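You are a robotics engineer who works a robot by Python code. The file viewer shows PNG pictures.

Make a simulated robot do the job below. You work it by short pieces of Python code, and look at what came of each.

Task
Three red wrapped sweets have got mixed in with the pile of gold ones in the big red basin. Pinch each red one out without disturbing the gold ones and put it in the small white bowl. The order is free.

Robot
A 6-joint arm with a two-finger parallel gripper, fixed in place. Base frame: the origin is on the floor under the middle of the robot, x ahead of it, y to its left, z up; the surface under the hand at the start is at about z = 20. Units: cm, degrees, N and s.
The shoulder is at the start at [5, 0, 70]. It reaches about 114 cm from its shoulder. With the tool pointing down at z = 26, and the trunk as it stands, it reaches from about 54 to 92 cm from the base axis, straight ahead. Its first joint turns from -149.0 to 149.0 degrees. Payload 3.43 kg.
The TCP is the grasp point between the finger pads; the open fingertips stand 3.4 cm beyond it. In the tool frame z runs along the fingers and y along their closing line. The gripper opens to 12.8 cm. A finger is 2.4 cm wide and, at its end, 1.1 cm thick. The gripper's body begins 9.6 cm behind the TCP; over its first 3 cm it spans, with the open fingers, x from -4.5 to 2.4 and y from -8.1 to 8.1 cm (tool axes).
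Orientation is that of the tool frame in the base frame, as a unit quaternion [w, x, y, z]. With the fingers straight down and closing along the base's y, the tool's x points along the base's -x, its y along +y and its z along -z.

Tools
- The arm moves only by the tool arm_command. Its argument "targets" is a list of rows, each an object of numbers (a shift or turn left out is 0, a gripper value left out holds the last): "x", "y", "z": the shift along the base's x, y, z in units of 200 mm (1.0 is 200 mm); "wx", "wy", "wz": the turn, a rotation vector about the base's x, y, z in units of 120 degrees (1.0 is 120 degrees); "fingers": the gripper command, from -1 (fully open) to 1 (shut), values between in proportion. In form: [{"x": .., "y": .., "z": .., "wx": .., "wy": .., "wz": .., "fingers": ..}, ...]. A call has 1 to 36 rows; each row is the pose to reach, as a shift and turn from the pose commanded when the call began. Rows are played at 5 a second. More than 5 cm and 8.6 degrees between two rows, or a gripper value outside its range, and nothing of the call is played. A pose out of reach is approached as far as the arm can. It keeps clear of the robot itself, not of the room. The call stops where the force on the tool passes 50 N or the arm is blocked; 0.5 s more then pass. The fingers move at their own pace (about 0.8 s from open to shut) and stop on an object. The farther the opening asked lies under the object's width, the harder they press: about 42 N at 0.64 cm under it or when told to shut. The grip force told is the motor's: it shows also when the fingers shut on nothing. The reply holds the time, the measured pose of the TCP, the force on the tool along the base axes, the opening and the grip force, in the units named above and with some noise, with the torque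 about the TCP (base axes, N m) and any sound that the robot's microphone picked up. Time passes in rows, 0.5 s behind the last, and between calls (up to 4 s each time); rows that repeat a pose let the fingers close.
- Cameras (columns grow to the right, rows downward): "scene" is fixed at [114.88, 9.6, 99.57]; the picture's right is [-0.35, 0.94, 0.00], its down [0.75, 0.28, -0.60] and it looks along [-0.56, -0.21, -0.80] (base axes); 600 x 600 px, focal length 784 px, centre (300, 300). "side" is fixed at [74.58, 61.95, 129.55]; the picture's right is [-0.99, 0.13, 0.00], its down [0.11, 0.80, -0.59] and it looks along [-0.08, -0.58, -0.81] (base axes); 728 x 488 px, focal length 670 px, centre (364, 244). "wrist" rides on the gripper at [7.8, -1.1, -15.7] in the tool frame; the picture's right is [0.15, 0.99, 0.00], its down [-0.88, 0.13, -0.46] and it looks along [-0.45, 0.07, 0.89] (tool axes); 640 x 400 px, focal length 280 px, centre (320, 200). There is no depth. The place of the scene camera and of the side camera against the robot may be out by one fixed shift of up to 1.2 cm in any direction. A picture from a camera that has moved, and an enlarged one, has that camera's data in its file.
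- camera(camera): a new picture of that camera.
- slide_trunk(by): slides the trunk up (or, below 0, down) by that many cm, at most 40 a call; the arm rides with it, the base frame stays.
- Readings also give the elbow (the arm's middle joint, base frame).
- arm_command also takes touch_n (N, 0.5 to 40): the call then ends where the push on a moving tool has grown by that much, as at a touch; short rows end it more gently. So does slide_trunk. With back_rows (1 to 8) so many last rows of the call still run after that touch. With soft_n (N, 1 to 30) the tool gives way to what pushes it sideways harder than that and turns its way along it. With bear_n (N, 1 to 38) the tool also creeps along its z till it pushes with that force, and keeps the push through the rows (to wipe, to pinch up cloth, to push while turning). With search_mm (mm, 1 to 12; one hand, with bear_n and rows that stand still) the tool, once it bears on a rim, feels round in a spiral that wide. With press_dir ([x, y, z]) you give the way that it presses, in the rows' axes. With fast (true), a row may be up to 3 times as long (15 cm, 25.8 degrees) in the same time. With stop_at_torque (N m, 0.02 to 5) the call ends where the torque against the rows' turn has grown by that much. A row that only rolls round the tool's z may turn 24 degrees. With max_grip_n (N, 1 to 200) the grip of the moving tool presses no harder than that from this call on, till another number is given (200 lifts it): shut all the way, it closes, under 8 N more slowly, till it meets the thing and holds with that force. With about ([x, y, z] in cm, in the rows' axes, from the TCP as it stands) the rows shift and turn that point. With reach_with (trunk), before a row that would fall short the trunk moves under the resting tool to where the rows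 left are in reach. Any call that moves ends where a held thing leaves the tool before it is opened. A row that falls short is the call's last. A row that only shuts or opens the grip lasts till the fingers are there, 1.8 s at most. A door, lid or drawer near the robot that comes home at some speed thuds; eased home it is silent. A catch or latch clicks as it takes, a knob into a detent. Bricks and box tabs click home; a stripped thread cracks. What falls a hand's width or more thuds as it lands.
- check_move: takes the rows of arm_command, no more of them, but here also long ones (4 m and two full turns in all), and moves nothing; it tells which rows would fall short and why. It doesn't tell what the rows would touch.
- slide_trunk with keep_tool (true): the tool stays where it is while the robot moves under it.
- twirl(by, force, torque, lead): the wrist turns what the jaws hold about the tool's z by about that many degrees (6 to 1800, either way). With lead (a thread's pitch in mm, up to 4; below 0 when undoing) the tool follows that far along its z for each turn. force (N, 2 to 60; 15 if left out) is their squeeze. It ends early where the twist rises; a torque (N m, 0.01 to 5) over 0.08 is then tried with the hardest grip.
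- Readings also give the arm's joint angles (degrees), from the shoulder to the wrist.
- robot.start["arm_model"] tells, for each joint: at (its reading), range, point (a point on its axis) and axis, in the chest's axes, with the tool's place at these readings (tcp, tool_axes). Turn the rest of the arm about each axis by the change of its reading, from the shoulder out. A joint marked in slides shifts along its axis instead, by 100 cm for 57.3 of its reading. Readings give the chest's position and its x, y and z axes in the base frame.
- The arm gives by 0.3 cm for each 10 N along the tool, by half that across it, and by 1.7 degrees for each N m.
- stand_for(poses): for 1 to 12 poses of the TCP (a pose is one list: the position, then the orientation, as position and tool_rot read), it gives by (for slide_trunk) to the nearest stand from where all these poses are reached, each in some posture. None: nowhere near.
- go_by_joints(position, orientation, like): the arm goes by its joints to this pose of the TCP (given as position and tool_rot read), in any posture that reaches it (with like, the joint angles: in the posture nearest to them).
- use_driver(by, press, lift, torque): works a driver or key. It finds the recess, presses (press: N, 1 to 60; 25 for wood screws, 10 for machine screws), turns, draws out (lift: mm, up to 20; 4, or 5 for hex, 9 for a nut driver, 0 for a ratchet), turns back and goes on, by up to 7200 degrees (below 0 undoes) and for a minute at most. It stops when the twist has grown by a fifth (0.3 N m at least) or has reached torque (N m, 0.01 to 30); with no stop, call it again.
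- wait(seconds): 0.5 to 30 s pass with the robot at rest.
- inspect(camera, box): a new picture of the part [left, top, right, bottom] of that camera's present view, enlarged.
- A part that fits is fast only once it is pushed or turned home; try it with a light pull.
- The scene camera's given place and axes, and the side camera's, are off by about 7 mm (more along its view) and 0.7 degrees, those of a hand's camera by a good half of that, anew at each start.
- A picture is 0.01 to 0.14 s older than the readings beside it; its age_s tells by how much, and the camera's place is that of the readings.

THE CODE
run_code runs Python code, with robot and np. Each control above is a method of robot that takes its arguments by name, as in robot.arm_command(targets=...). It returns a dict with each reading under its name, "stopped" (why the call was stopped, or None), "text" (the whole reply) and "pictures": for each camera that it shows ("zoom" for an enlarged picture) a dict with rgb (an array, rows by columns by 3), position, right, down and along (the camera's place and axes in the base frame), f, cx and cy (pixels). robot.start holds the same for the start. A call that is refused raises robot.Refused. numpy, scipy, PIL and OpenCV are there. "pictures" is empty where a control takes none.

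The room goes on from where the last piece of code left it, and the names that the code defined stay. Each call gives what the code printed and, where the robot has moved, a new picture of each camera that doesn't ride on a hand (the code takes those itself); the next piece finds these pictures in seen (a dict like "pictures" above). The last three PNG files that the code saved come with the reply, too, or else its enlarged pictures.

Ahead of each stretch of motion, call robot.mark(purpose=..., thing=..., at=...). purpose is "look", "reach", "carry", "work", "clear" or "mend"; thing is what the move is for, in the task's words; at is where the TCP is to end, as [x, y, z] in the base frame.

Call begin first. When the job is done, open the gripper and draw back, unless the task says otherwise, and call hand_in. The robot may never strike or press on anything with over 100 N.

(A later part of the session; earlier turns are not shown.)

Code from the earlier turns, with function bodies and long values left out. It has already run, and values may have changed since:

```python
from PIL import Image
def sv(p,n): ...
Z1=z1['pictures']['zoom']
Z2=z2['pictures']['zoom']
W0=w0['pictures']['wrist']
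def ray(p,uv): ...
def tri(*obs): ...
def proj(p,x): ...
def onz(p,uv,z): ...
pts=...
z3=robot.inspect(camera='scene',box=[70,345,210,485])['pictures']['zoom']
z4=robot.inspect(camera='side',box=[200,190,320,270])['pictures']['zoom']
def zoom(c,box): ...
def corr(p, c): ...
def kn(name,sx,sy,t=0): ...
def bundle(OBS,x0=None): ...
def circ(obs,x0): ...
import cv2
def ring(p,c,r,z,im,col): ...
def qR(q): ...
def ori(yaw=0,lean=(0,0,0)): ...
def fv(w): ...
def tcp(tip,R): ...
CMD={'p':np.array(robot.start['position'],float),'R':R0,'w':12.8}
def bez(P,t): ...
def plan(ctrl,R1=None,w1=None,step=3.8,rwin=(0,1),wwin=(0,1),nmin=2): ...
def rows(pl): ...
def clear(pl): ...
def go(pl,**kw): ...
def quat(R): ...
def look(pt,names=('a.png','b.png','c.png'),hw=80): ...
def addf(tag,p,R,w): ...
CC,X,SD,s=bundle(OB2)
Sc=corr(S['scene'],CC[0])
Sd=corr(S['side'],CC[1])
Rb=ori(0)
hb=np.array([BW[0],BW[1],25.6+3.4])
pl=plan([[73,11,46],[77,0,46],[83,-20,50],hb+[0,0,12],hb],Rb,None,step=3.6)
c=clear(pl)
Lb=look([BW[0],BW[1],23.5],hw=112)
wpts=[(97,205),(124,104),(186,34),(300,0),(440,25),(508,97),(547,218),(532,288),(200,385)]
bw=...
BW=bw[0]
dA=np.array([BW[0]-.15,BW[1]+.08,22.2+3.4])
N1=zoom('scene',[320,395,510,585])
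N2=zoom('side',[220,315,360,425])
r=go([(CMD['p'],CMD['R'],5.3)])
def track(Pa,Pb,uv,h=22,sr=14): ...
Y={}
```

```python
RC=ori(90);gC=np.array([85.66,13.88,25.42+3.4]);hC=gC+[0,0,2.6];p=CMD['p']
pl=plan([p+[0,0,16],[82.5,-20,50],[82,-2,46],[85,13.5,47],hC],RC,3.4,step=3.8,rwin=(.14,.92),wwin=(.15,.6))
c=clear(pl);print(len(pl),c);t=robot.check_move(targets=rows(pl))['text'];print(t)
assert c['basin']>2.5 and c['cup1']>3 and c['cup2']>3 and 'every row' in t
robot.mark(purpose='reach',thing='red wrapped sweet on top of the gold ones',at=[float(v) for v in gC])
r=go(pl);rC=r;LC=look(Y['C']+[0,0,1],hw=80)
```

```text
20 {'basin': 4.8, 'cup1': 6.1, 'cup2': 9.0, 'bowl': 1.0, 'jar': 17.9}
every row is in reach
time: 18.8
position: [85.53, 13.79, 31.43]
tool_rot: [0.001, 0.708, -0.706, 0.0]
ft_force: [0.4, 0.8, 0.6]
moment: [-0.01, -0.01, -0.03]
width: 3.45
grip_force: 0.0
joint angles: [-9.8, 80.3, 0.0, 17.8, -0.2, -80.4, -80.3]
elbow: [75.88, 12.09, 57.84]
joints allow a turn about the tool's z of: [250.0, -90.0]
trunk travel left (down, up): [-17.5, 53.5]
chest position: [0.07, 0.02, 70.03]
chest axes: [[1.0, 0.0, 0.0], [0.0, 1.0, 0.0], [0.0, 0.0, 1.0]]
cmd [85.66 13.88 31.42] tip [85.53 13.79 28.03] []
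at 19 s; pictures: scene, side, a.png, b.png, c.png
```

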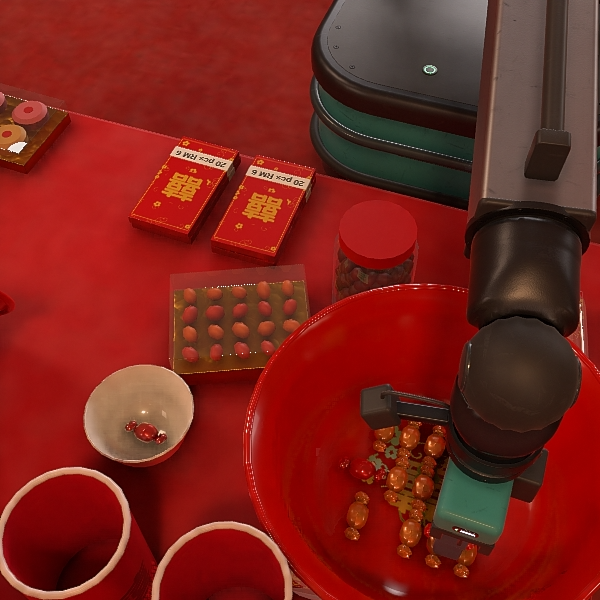

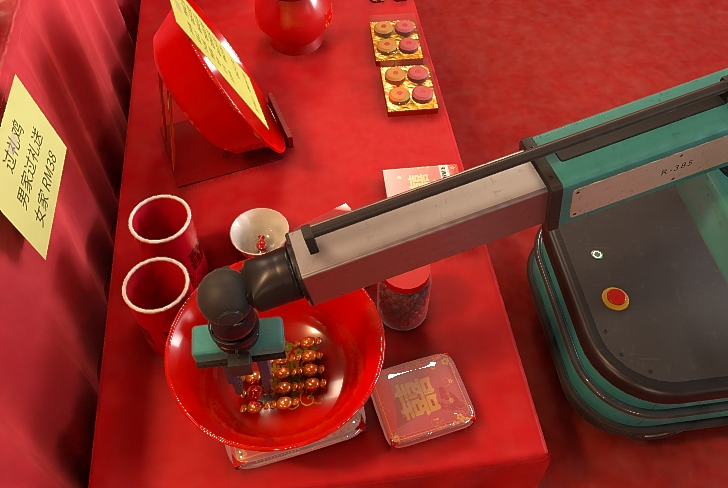

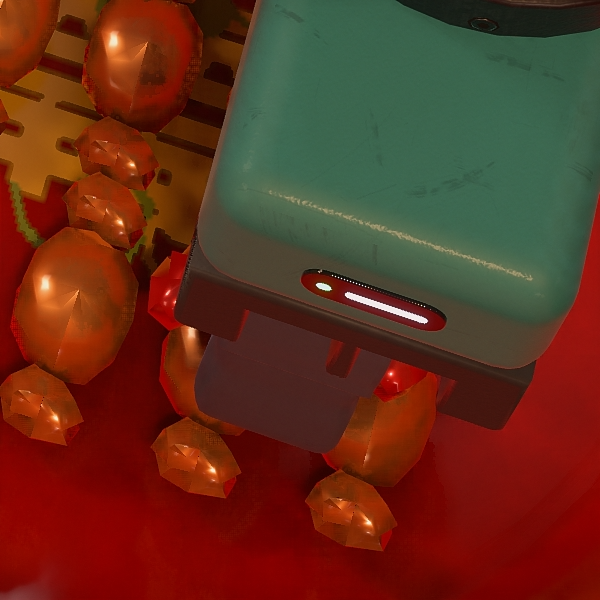

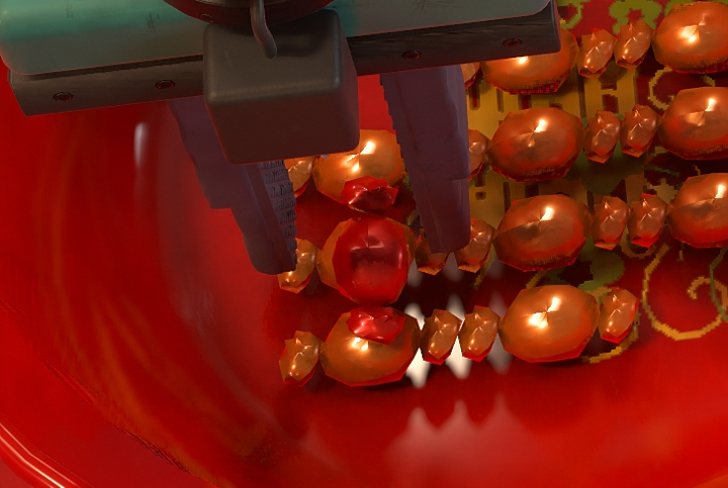

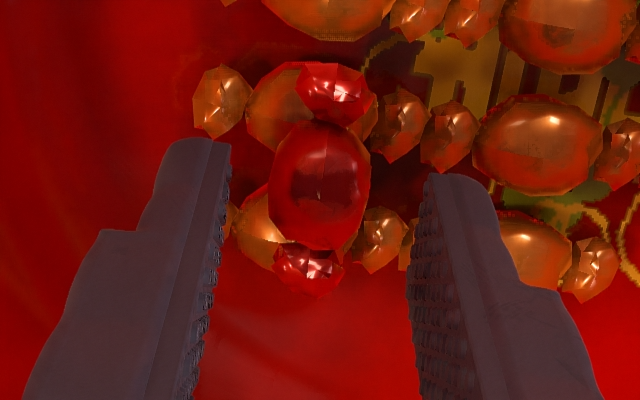

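```python
w=corr(LC[2],CC[2]);sd=corr(LC[1],CC[1]);sc=corr(LC[0],CC[0])
for k,a,b in(('C',(319,185),(371,260)),('Ce1',(333,94),(369,195)),('Ce2',(308,269),(376,325)),('g7',(538,145),(543,232))):
    print(k,*tri((w,a),(sd,b)),Y[k],proj(w,Y[k]),proj(sd,Y[k]))
pC=np.array(rC['position']);Rm=qR(rC['tool_rot'])
print(LC[2]['position'],pC+Rm.apply([7.8,-1.1,-15.7]))
for i,p in enumerate((sc,sd,w)):
    print('cam',i)
    for sy in(-1,1):
        for sx in(-1,1): print(' toolx',sx,'y',sy,proj(p,pC+Rm.apply([1.2*sx,1.75*sy,3.4])),proj(p,pC+Rm.apply([1.2*sx,2.72*sy,3.4])))
```

```text
C [85.65 13.94 25.85] [0.02, 0.02] [85.65 13.91 25.8 ] [320.17 182.88] [370.53 260.38]
Ce1 [85.65 12.02 25.88] [0.04, 0.04] [85.64 11.95 25.83] [335.66  89.59] [368.11 193.91]
Ce2 [85.6  15.83 25.83] [0.03, 0.03] [85.63 15.78 25.82] [308.42 266.32] [374.15 323.99]
g7 [81.04 12.96 24.16] [0.03, 0.03] [81.23 13.27 24.28] [528.2  158.81] [535.76 241.82]
[86.72  6.02 47.2 ] [86.67  6.02 47.14]
cam 0
 toolx -1 y -1 [353.77 387.53] [340.87 442.34]
 toolx 1 y -1 [213.56 340.29] [199.7  394.37]
 toolx -1 y 1 [398.76 196.43] [410.81 145.23]
 toolx 1 y 1 [261.92 151.67] [274.88 101.12]
cam 1
 toolx -1 y -1 [300.9  270.83] [264.44 275.43]
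 toolx 1 y -1 [298.12 188.42] [262.12 192.9 ]
 toolx -1 y 1 [432.02 254.31] [468.23 249.74]
 toolx 1 y 1 [427.58 172.32] [463.34 167.88]
cam 2
 toolx -1 y -1 [226.53 266.02] [175.12 259.15]
 toolx 1 y -1 [240.89 145.35] [186.74 137.73]
 toolx -1 y 1 [409.5  290.47] [459.51 297.16]
 toolx 1 y 1 [433.46 172.48] [486.05 179.89]
at 19 s; pictures: none, as the robot has not moved
```

```python
gC=np.array([85.67,13.96,25.38+3.4])
r=go(plan([gC],RC,None,step=.8),touch_n=2)
LC2=look(Y['C'],hw=80)
```

```text
time: 20.5
position: [85.65, 13.93, 28.83]
tool_rot: [0.001, 0.708, -0.706, 0.0]
ft_force: [0.1, -0.6, 0.0]
moment: [-0.03, 0.0, -0.02]
width: 3.45
grip_force: 0.2
joint angles: [-9.9, 78.6, 0.0, 18.1, -0.2, -78.6, -80.2]
elbow: [76.09, 12.13, 55.41]
joints allow a turn about the tool's z of: [250.0, -90.0]
trunk travel left (down, up): [-17.5, 53.5]
chest position: [0.07, 0.02, 70.03]
chest axes: [[1.0, 0.0, 0.0], [0.0, 1.0, 0.0], [0.0, 0.0, 1.0]]
cmd [85.67 13.96 28.78] tip [85.65 13.93 25.43] []
at 20 s; pictures: scene, side, a.png, b.png, c.png
```

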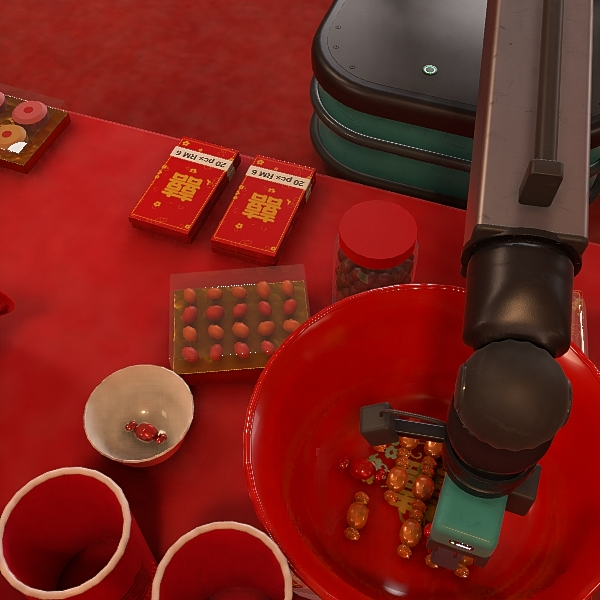

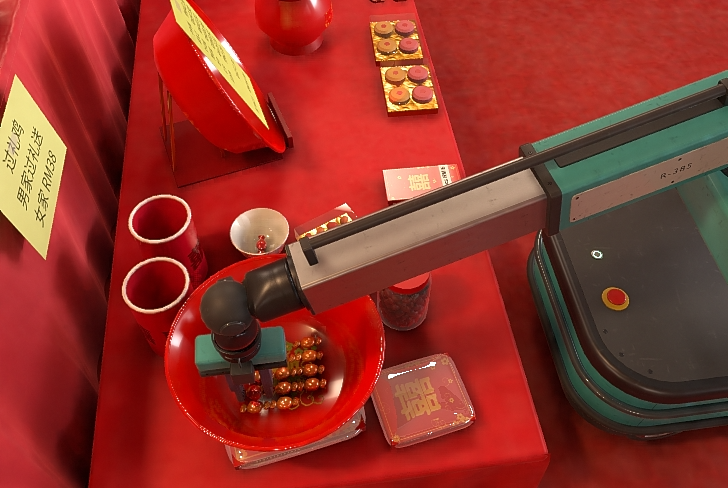

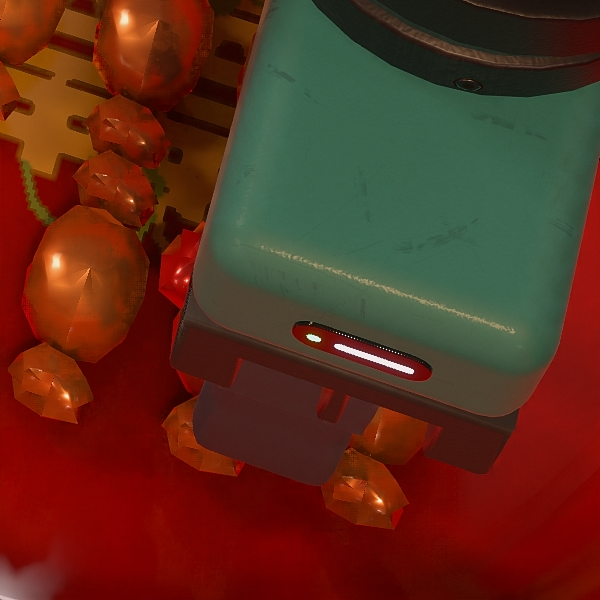

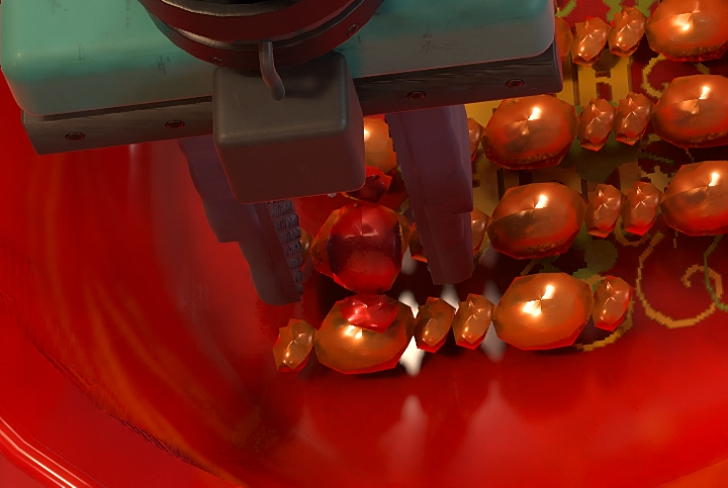

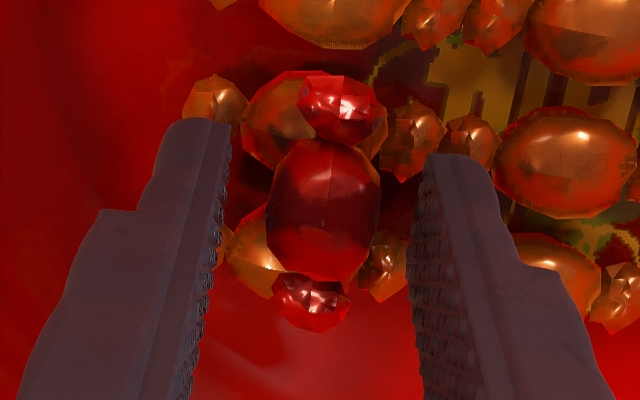

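```python
r=go([(CMD['p'],CMD['R'],0.0)],max_grip_n=7)
LC3=look(Y['C'],hw=80)
if 1.5<r['width']<2.4:
    robot.mark(purpose='carry',thing='red wrapped sweet to the small white bowl',at=[82.3,-20.05,26.8])
    r=go(plan([gC+[0,0,3]],RC,None,step=1.4))
    LC4=look(Y['C']+[0,0,2.5],hw=80)
bs=zoom('scene',[80,355,200,475]);bd=zoom('side',[200,190,320,270])
Image.fromarray(np.hstack([bs['rgb'],np.pad(bd['rgb'],((0,112),(0,0),(0,0)))])).save('a.png')
```

```text
time: 22.5
position: [85.71, 13.95, 28.78]
tool_rot: [0.001, 0.708, -0.706, 0.0]
ft_force: [-0.1, -0.2, 0.7]
mean force: [0.01, 0.12, 0.17]
moment: [-0.06, -0.02, -0.05]
width: 2.16
grip_force: 8.6
joint angles: [-9.9, 78.5, 0.0, 18.1, -0.2, -78.5, -80.2]
elbow: [75.81, 12.17, 55.5]
joints allow a turn about the tool's z of: [250.0, -90.0]
trunk travel left (down, up): [-17.5, 53.5]
chest position: [0.07, 0.02, 70.03]
chest axes: [[1.0, 0.0, 0.0], [0.0, 1.0, 0.0], [0.0, 0.0, 1.0]]
cmd [85.67 13.96 28.78] tip [85.71 13.95 25.38] []
time: 23.8
position: [85.66, 13.88, 31.89]
tool_rot: [0.001, 0.708, -0.706, 0.001]
ft_force: [-0.1, -0.6, 0.2]
moment: [0.02, 0.03, -0.02]
width: 2.22
grip_force: 0.1
joint angles: [-9.9, 80.6, 0.0, 17.7, -0.2, -80.6, -80.2]
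elbow: [76.2, 12.58, 58.09]
joints allow a turn about the tool's z of: [250.0, -90.0]
trunk travel left (down, up): [-17.5, 53.5]
chest position: [0.07, 0.02, 70.03]
chest axes: [[1.0, 0.0, 0.0], [0.0, 1.0, 0.0], [0.0, 0.0, 1.0]]
cmd [85.67 13.96 31.78] tip [85.66 13.87 28.49] []
at 25 s; pictures: scene, side, b.png, c.png, a.png
```

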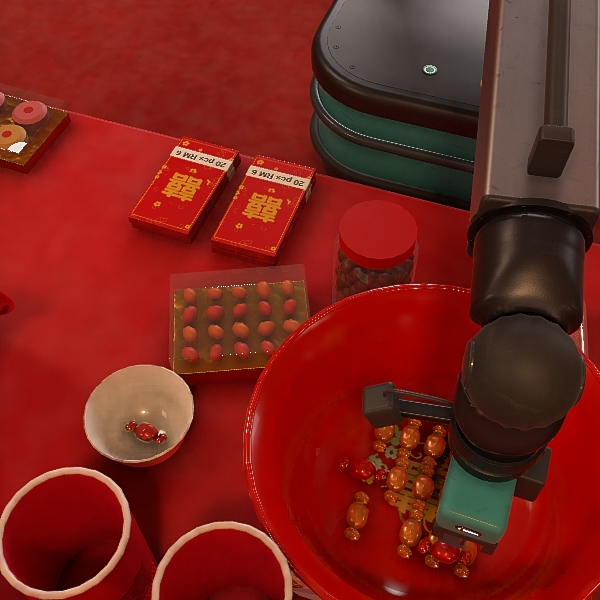

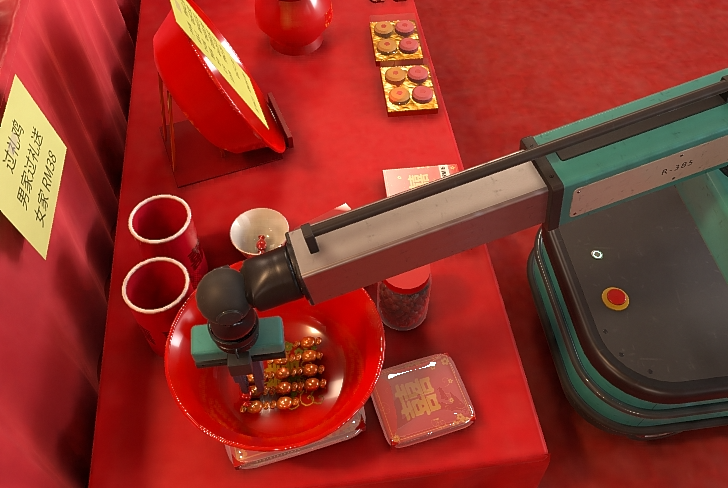

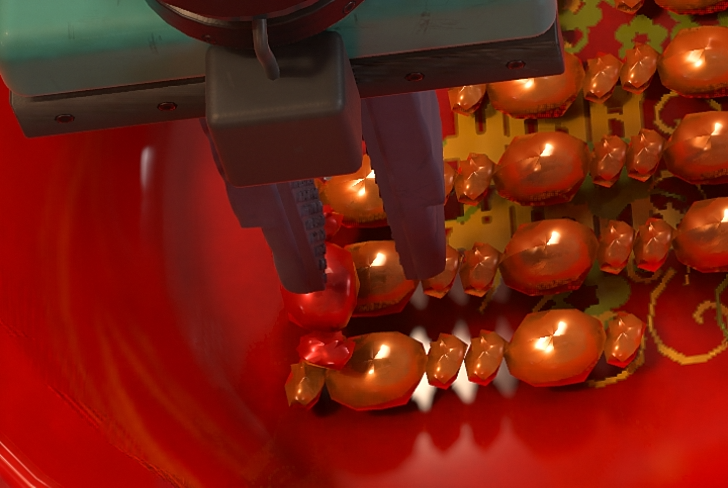

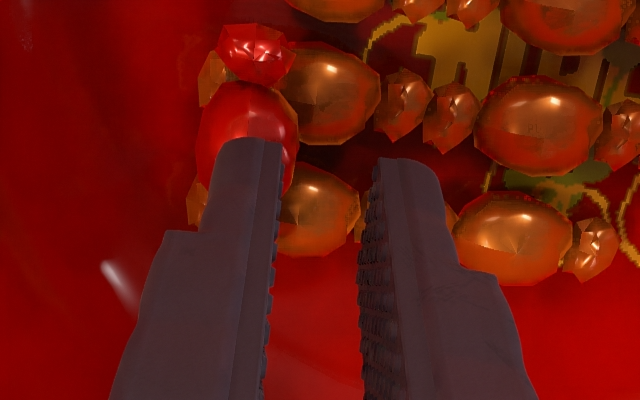

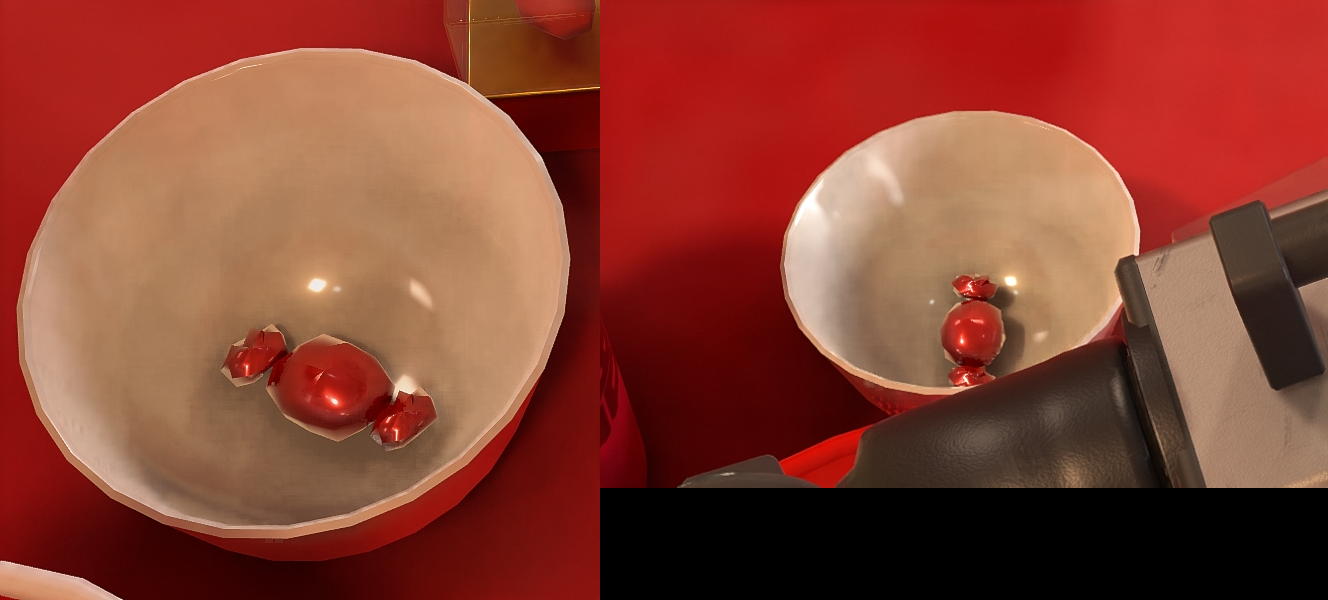

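```python
Image.fromarray(np.hstack([np.pad(LC3[2]['rgb'],((0,88),(0,0),(0,0))),LC3[1]['rgb']])).save('p.png')
LC5=look([87,13.9,26],names=('a.png','x1.png','x2.png'),hw=56)
Image.fromarray(np.hstack([np.pad(LC5[2]['rgb'],((0,88),(0,0),(0,0))),LC5[1]['rgb']])).save('q.png')
sv(LC5[0],'a.png')
Image.fromarray(np.hstack([np.pad(LC3[2]['rgb'],((0,88),(0,0),(0,0))),LC3[1]['rgb']])).save('p.png')
```

```text
at 25 s; pictures: q.png, a.png, p.png
```

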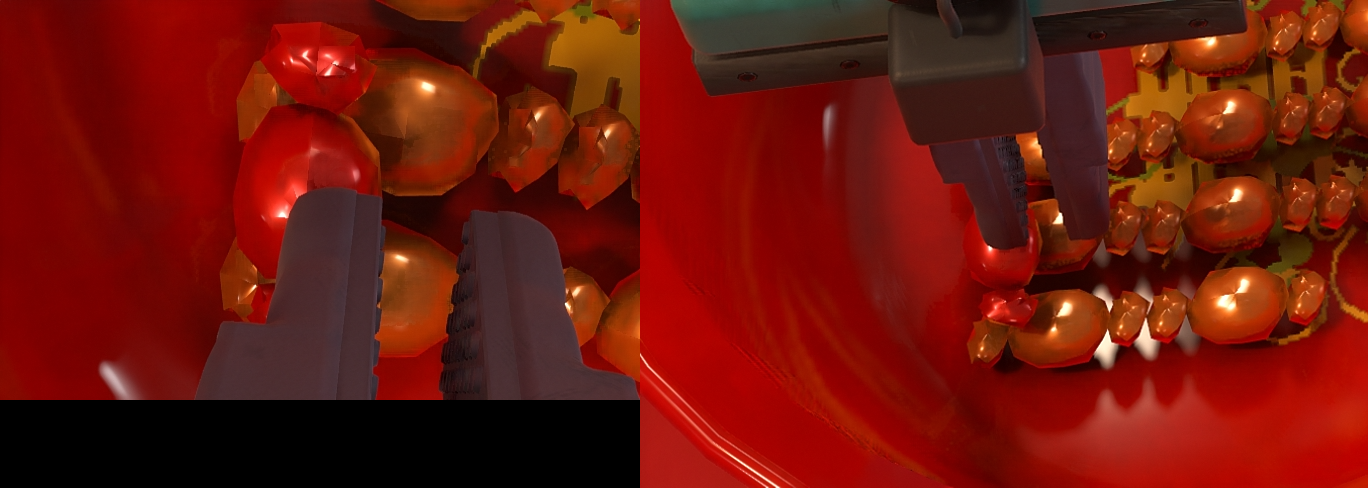

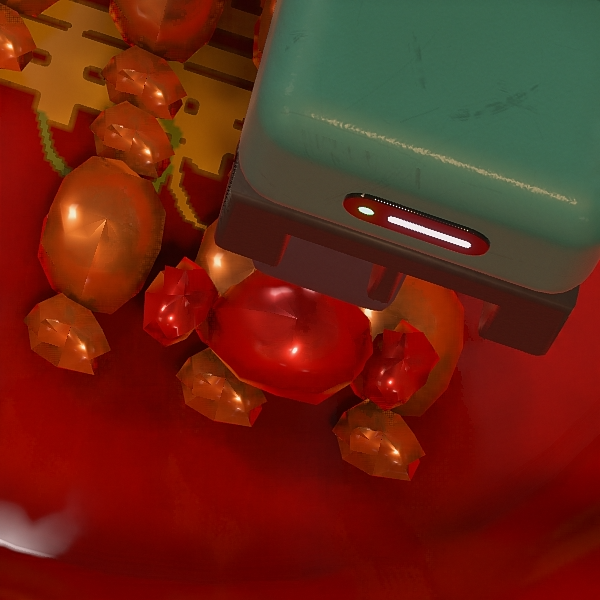

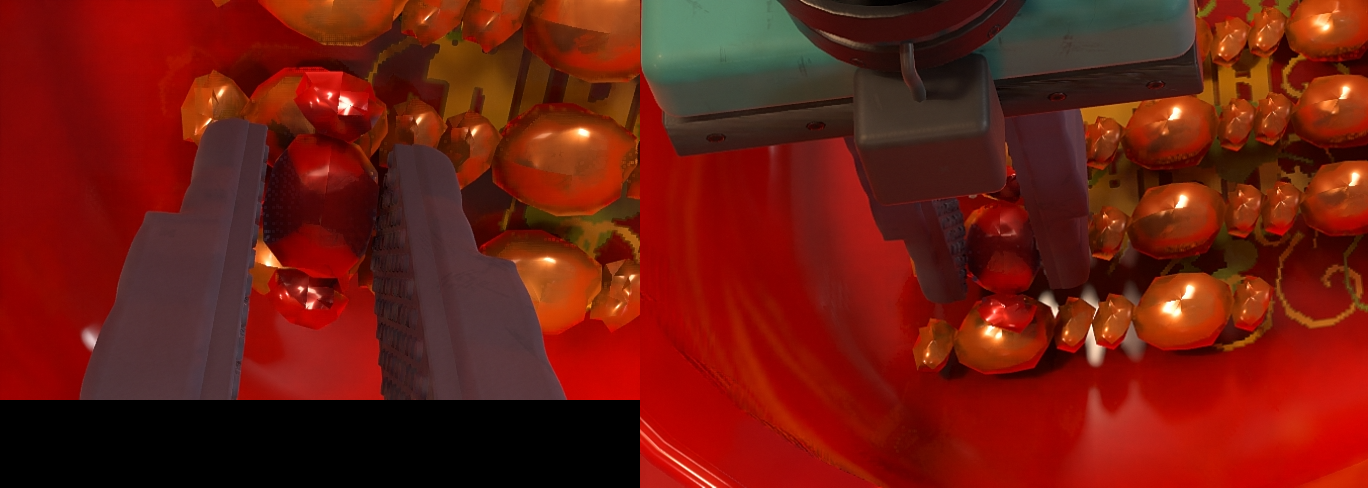

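```python
w=corr(LC5[2],CC[2]);sd=corr(LC5[1],CC[1]);sc=corr(LC5[0],CC[0])
print('C',*tri((w,(308,198)),(sd,(361,245)),(sc,(291,335))))
print('Ce1',*tri((w,(319,67)),(sc,(180,300))))
print('Ce2',*tri((sd,(367,308)),(sc,(397,366))))
print('g10',*tri((w,(407,121)),(corr(LC4[1],CC[1]),(369,277))))
print('g11',*tri((w,(385,287)),(sd,(420,329))))
print('g7',*tri((corr(LC4[2],CC[2]),(540,124)),(sd,(589,214))))
print('g8',*tri((corr(LC4[2],CC[2]),(512,238)),(sd,(599,305))))
```

```text
C [87.23 13.82 25.86] [0.06, 0.0, 0.06]
Ce1 [87.31 11.89 25.96] [0.08, 0.08]
Ce2 [87.13 15.61 25.73] [0.0, 0.0]
g10 [85.96 13.   24.37] [0.05, 0.05]
g11 [85.88 15.74 24.2 ] [0.02, 0.02]
g7 [81.07 12.99 24.27] [0.02, 0.02]
g8 [81.01 15.71 24.22] [0.03, 0.03]
at 25 s; pictures: none, as the robot has not moved
```

```python
RC=ori(92.5);gC=np.array([87.2,13.8,25.33+3.4]);CMD['w']=3.5
robot.mark(purpose='mend',thing='red wrapped sweet that slipped back on the gold ones',at=[float(v) for v in gC])
pl=plan([[87.2,13.8,31.6],[87.2,13.8,31.4],gC],RC,3.5,step=.6);print(np.array([p for p,_,_ in pl]))
r=go(pl,touch_n=2)
LC6=look([87.2,13.8,25.8],hw=80)
```

```text
[[85.83 13.94 31.76]
 [86.24 13.9  31.69]
 [86.77 13.84 31.49]
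 [87.07 13.81 31.01]
 [87.17 13.8  30.45]
 [87.19 13.8  29.87]
 [87.2  13.8  29.3 ]
 [87.2  13.8  28.89]
 [87.2  13.8  28.73]]
time: 27.3
position: [87.19, 13.71, 28.8]
tool_rot: [0.003, 0.721, -0.693, 0.001]
ft_force: [0.3, 0.1, -0.4]
moment: [0.01, 0.02, 0.0]
width: 3.45
grip_force: 0.0
joint angles: [-9.6, 78.7, 0.0, 18.9, -0.2, -78.8, -82.6]
elbow: [77.38, 12.16, 55.47]
joints allow a turn about the tool's z of: [250.0, -90.0]
trunk travel left (down, up): [-17.5, 53.5]
chest position: [0.07, 0.02, 70.03]
chest axes: [[1.0, 0.0, 0.0], [0.0, 1.0, 0.0], [0.0, 0.0, 1.0]]
cmd [87.2  13.8  28.73] tip [87.18 13.69 25.4 ] []
at 27 s; pictures: scene, side, a.png, b.png, c.png
```

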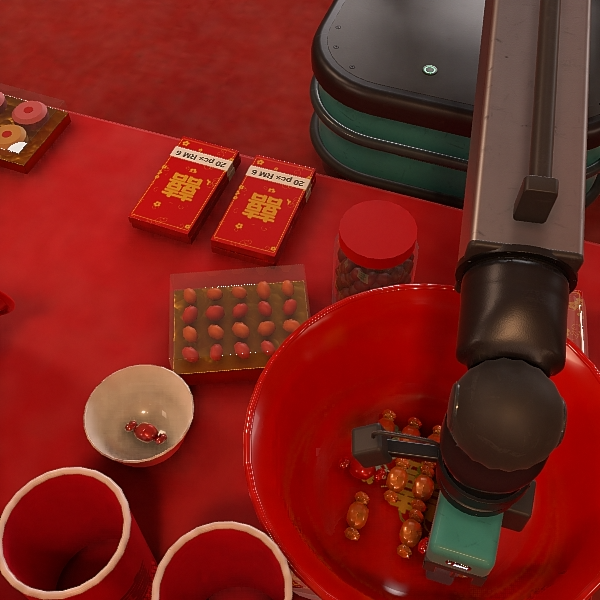

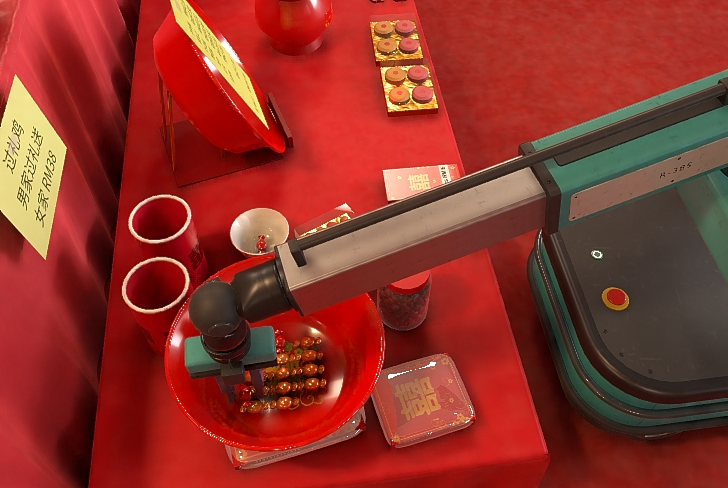

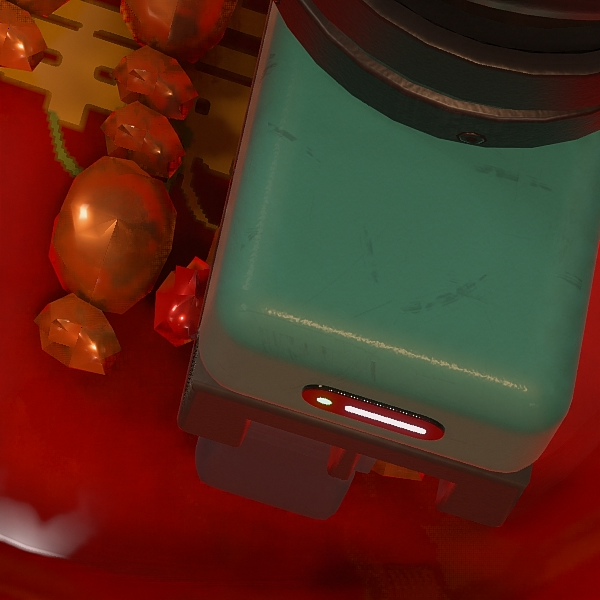

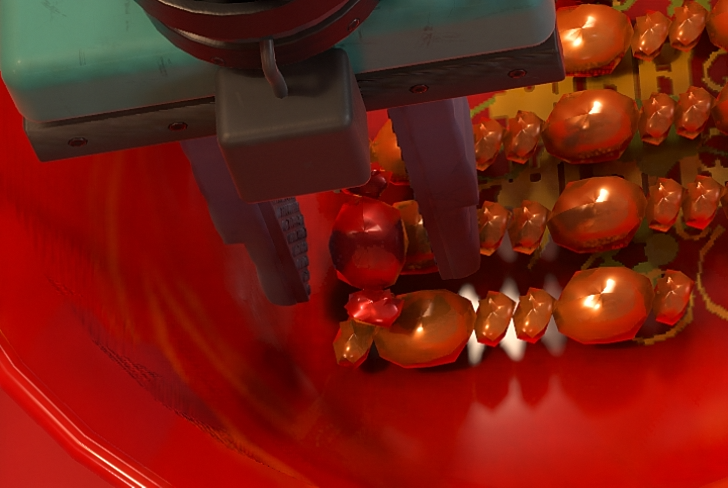

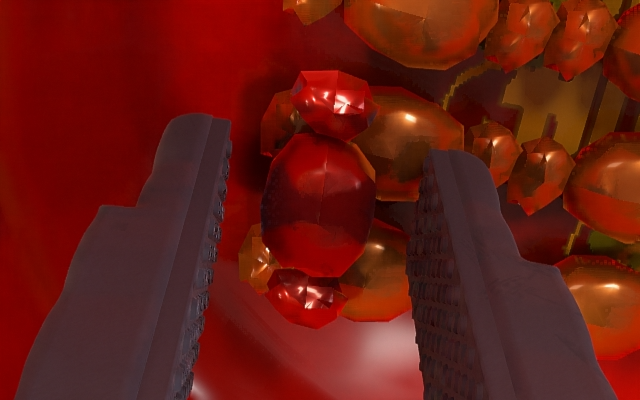

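```python
r=go([(CMD['p'],CMD['R'],0.0)],max_grip_n=18)
LC7=look([87.2,13.8,25.8],hw=80)
```

```text
time: 29.1
position: [87.13, 13.92, 28.92]
tool_rot: [0.003, 0.721, -0.693, 0.002]
ft_force: [-0.1, -0.2, 0.4]
mean force: [-0.05, 0.14, 0.06]
moment: [-0.02, -0.01, 0.0]
width: 2.12
grip_force: 16.1
joint angles: [-9.6, 78.8, 0.0, 18.9, -0.2, -78.9, -82.6]
elbow: [77.38, 12.16, 55.47]
joints allow a turn about the tool's z of: [250.0, -90.0]
trunk travel left (down, up): [-17.5, 53.5]
chest position: [0.07, 0.02, 70.03]
chest axes: [[1.0, 0.0, 0.0], [0.0, 1.0, 0.0], [0.0, 0.0, 1.0]]
cmd [87.2  13.8  28.73] tip [87.13 13.9  25.52] []
at 29 s; pictures: scene, side, a.png, b.png, c.png
```

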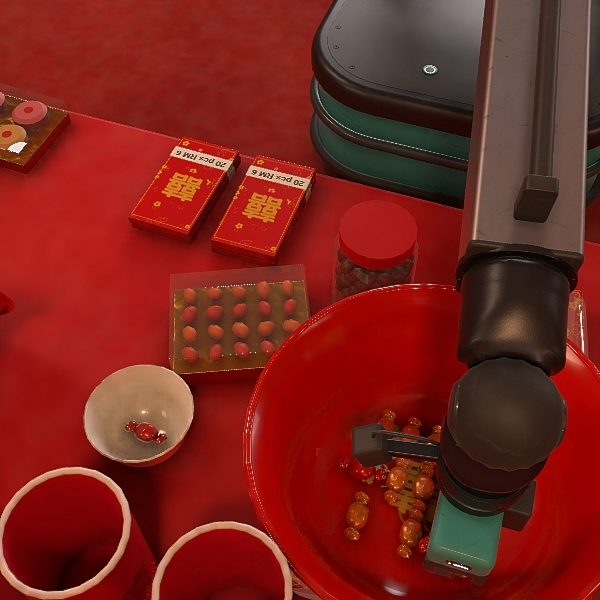

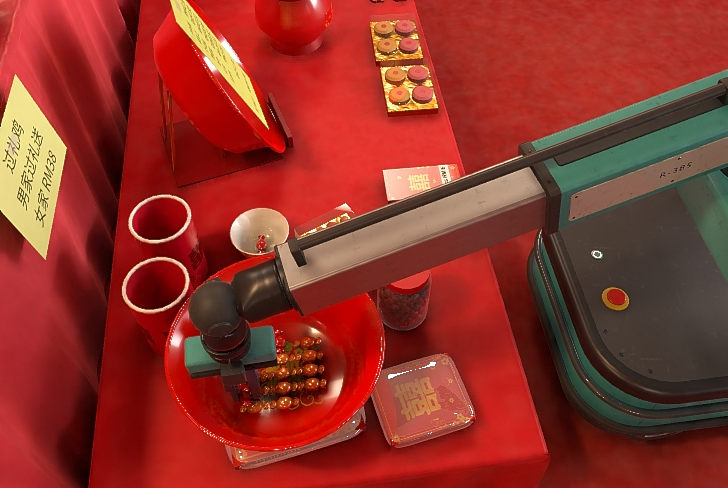

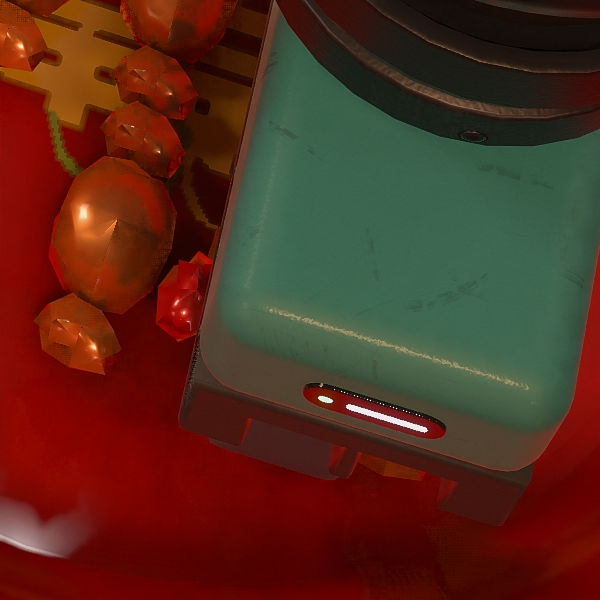

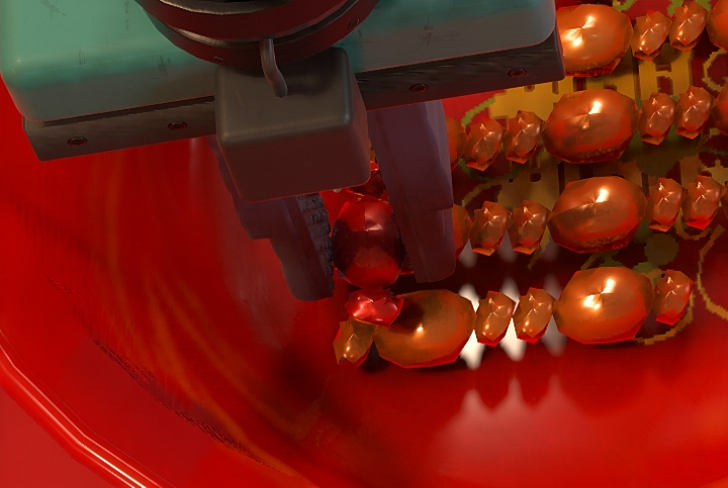

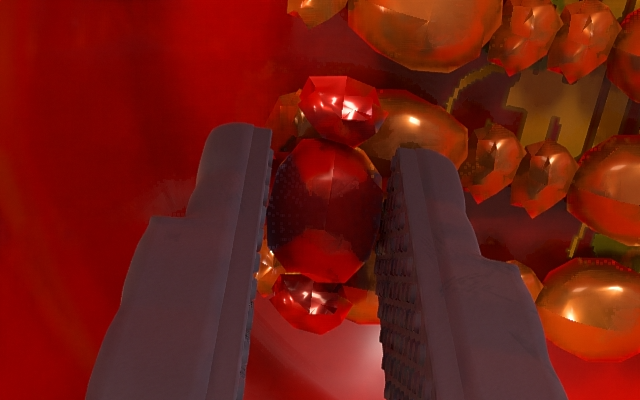

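```python
robot.mark(purpose='carry',thing='red wrapped sweet to the small white bowl',at=[82.0,-20.05,26.4])
r=go(plan([gC+[0,0,1.8]],RC,None,step=.7))
LC8=look([87.2,13.8,27.3],hw=80)
print('sweet in bowl',*tri((corr(bs,CC[0]),(330,387)),(corr(bd,CC[1]),(372,333))))
print(*tri((corr(bs,CC[0]),(254,355)),(corr(bd,CC[1]),(374,286))))
```

```text
time: 30.2
position: [87.18, 13.76, 30.67]
tool_rot: [0.003, 0.721, -0.693, 0.002]
ft_force: [-1.0, -0.2, -0.5]
moment: [0.01, 0.0, -0.02]
width: 2.11
grip_force: 15.8
joint angles: [-9.6, 80.0, 0.0, 18.7, -0.2, -80.0, -82.6]
elbow: [77.3, 12.36, 56.85]
joints allow a turn about the tool's z of: [250.0, -90.0]
trunk travel left (down, up): [-17.5, 53.5]
chest position: [0.07, 0.02, 70.03]
chest axes: [[1.0, 0.0, 0.0001], [0.0, 1.0, 0.0], [-0.0001, 0.0, 1.0]]
cmd [87.2  13.8  30.53] tip [87.18 13.74 27.27] []
sweet in bowl [ 83.69 -20.02  21.12] [0.01, 0.01]
[ 83.54 -21.96  21.12] [0.02, 0.02]
at 30 s; pictures: scene, side, a.png, b.png, c.png
```

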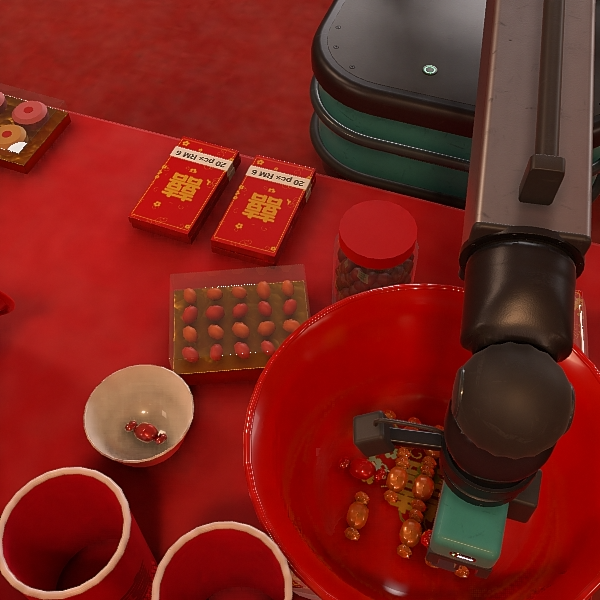

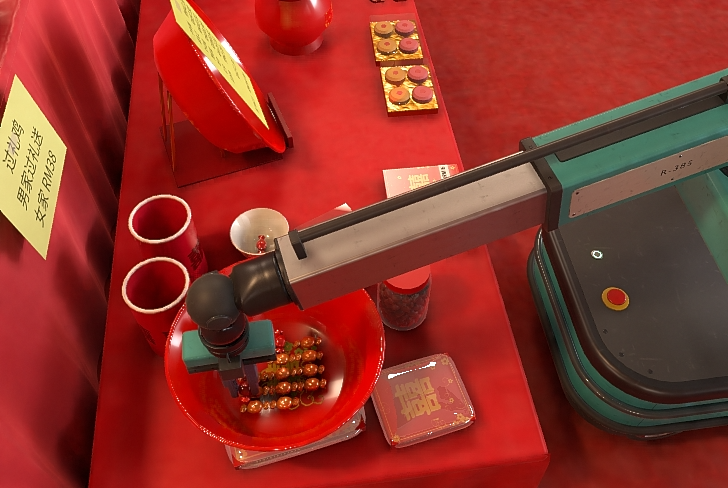

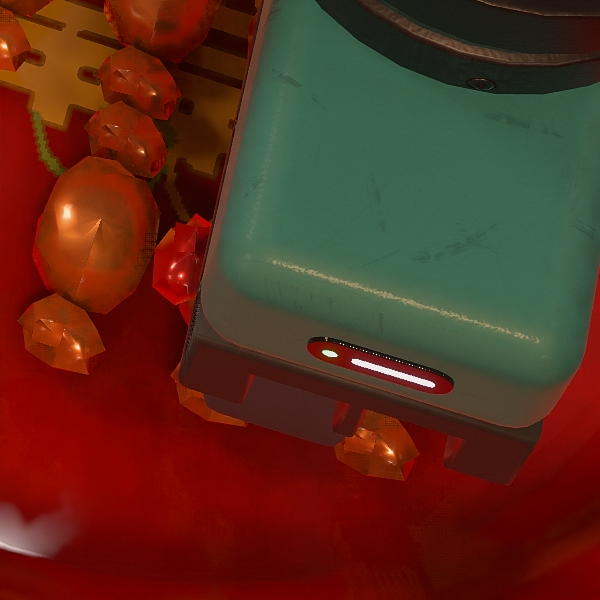

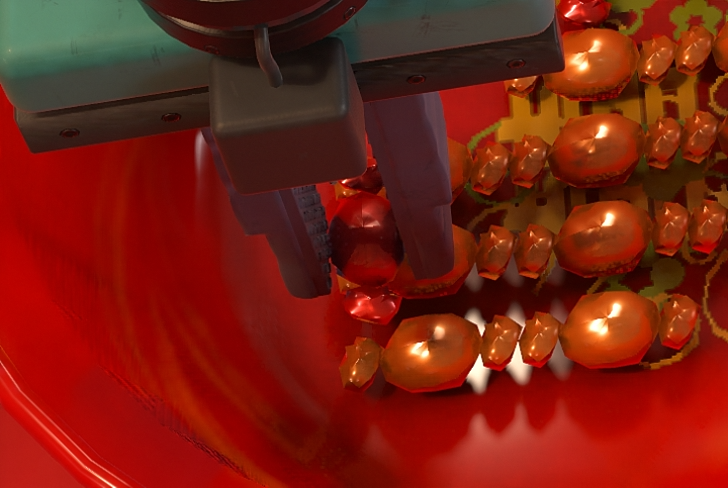

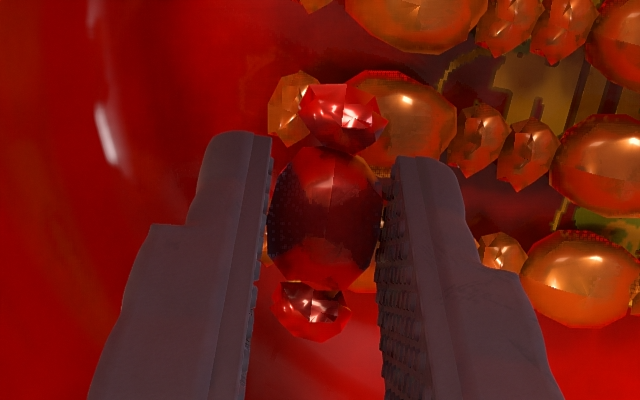

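```python
Rb=ori(90);dC=np.array([82.15,-20.05,22.65+3.4]);hb=dC+[0,0,2];p=CMD['p']
pl=plan([p+[-.3,-.3,14],[83,0,46],[81.5,-20,50],hb+[0,0,13],hb],Rb,None,step=3.4)
c=clear(pl);print(len(pl),c);t=robot.check_move(targets=rows(pl))['text'];print(t)
assert c['basin']>2.5 and c['cup1']>3 and c['cup2']>3 and 'every row' in t
r=go(pl)
if not r['stopped'] and r['grip_force']>8:
    r=go(plan([dC],Rb,None,step=.8),touch_n=2)
Lb4=look([BW[0]-1,BW[1],22.5],hw=112)
N1=zoom('scene',[320,395,510,585]);N2=zoom('side',[220,315,360,425])
```

```text
21 {'basin': 5.2, 'cup1': 3.9, 'cup2': 8.5, 'bowl': 2.4, 'jar': 17.0}
every row is in reach
time: 34.8
position: [82.1, -20.06, 28.06]
tool_rot: [0.002, -0.706, 0.708, -0.001]
ft_force: [-0.1, -0.3, -0.2]
moment: [0.02, -0.01, 0.02]
width: 2.11
grip_force: 15.9
joint angles: [14.7, 77.7, 0.0, 16.9, 0.0, -77.5, -104.5]
elbow: [72.68, -17.6, 54.75]
joints allow a turn about the tool's z of: [270.0, -60.0]
trunk travel left (down, up): [-17.5, 53.5]
chest position: [0.07, 0.02, 70.03]
chest axes: [[1.0, 0.0, 0.0], [0.0, 1.0, 0.0], [0.0, 0.0, 1.0]]
cmd [ 82.15 -20.05  28.05] tip [ 82.11 -20.06  24.66] []
time: 36.2
position: [82.06, -20.17, 26.17]
tool_rot: [0.0, -0.706, 0.708, -0.001]
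ft_force: [0.0, -0.3, -0.1]
moment: [0.01, 0.03, 0.04]
width: 2.11
grip_force: 16.3
joint angles: [14.6, 76.4, 0.0, 17.1, 0.0, -76.2, -104.5]
elbow: [72.48, -17.64, 53.0]
joints allow a turn about the tool's z of: [270.0, -60.0]
trunk travel left (down, up): [-17.5, 53.5]
chest position: [0.07, 0.02, 70.03]
chest axes: [[1.0, 0.0, 0.0001], [0.0, 1.0, 0.0], [-0.0001, 0.0, 1.0]]
cmd [ 82.15 -20.05  26.05] tip [ 82.06 -20.17  22.77] []
at 36 s; pictures: scene, side, a.png, b.png, c.png
```

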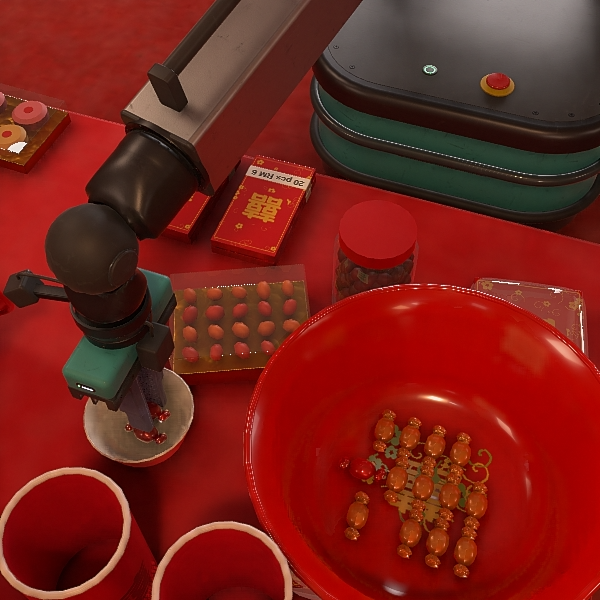

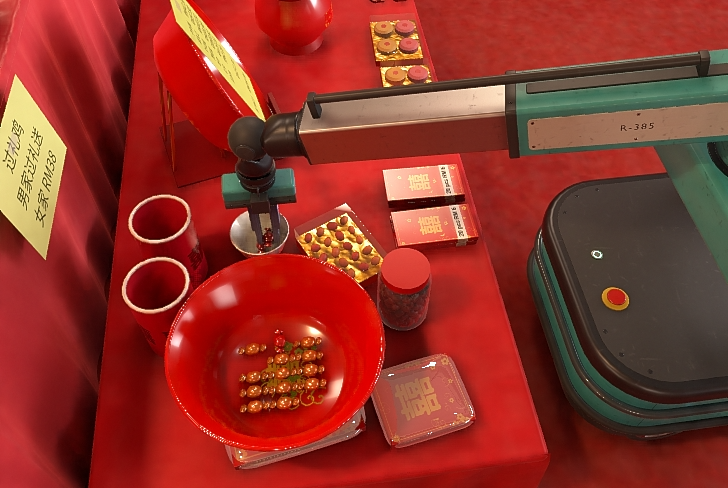

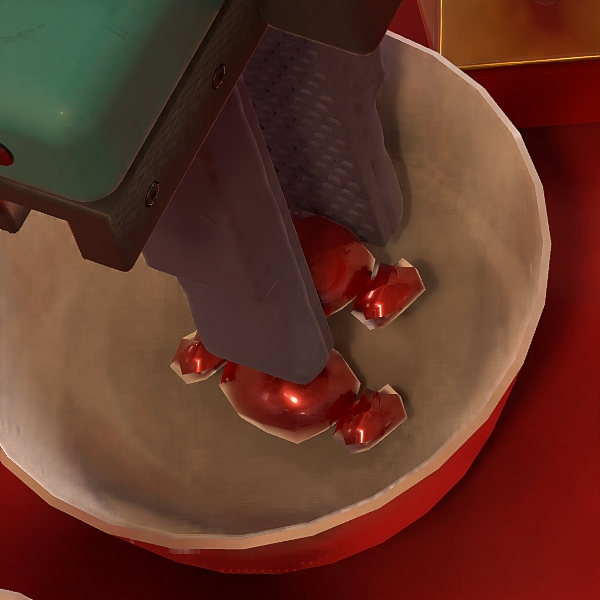

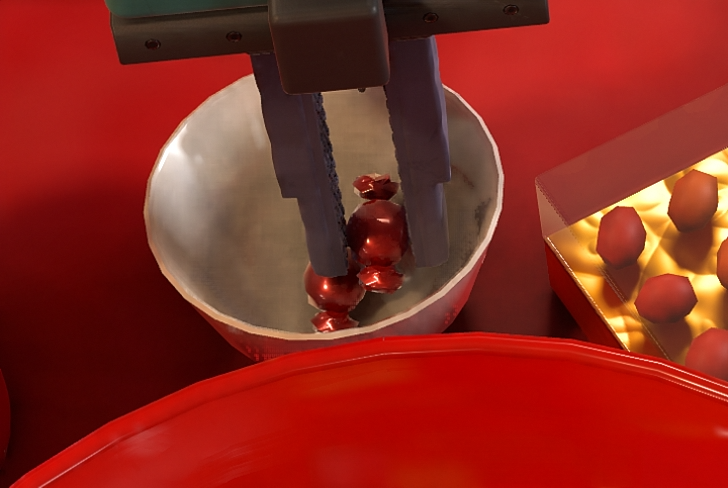

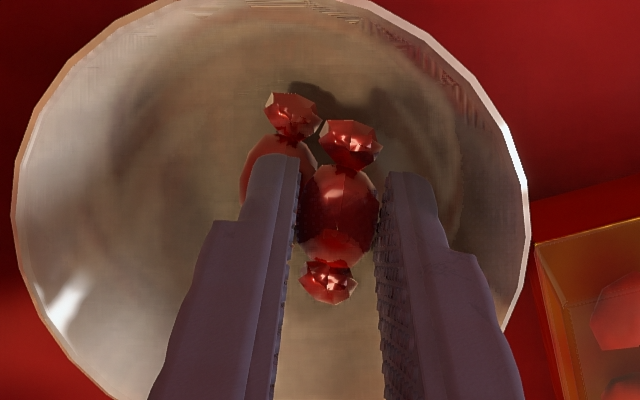

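```python
robot.mark(purpose='clear',thing='red wrapped sweet in the small white bowl',at=[float(v) for v in dC])
r=go([(CMD['p'],CMD['R'],2.6)])
Lb5=look([BW[0]-1,BW[1],22.5],hw=112,names=('x0.png','x1.png','c.png'))
u=proj(Sc,Y['B']);B1=zoom('scene',[u[0]-50,u[1]-50,u[0]+50,u[1]+50]);u=proj(Sd,Y['B']);B2=zoom('side',[u[0]-45,u[1]-30,u[0]+45,u[1]+30])
sv(B1,'a.png');sv(B2,'b.png')
```

```text
time: 37.0
position: [82.05, -20.17, 26.13]
tool_rot: [0.0, -0.706, 0.708, -0.001]
ft_force: [0.6, -0.2, 0.2]
mean force: [0.17, 0.15, -0.15]
moment: [-0.01, 0.0, 0.0]
width: 2.61
grip_force: 0.0
joint angles: [14.6, 76.4, 0.0, 17.1, 0.0, -76.2, -104.5]
elbow: [72.48, -17.64, 53.0]
joints allow a turn about the tool's z of: [270.0, -60.0]
trunk travel left (down, up): [-17.5, 53.5]
chest position: [0.07, 0.02, 70.03]
chest axes: [[1.0, 0.0, 0.0], [0.0, 1.0, 0.0], [0.0, 0.0, 1.0]]
cmd [ 82.15 -20.05  26.05] tip [ 82.05 -20.17  22.73] []
at 37 s; pictures: scene, side, c.png, a.png, b.png
```

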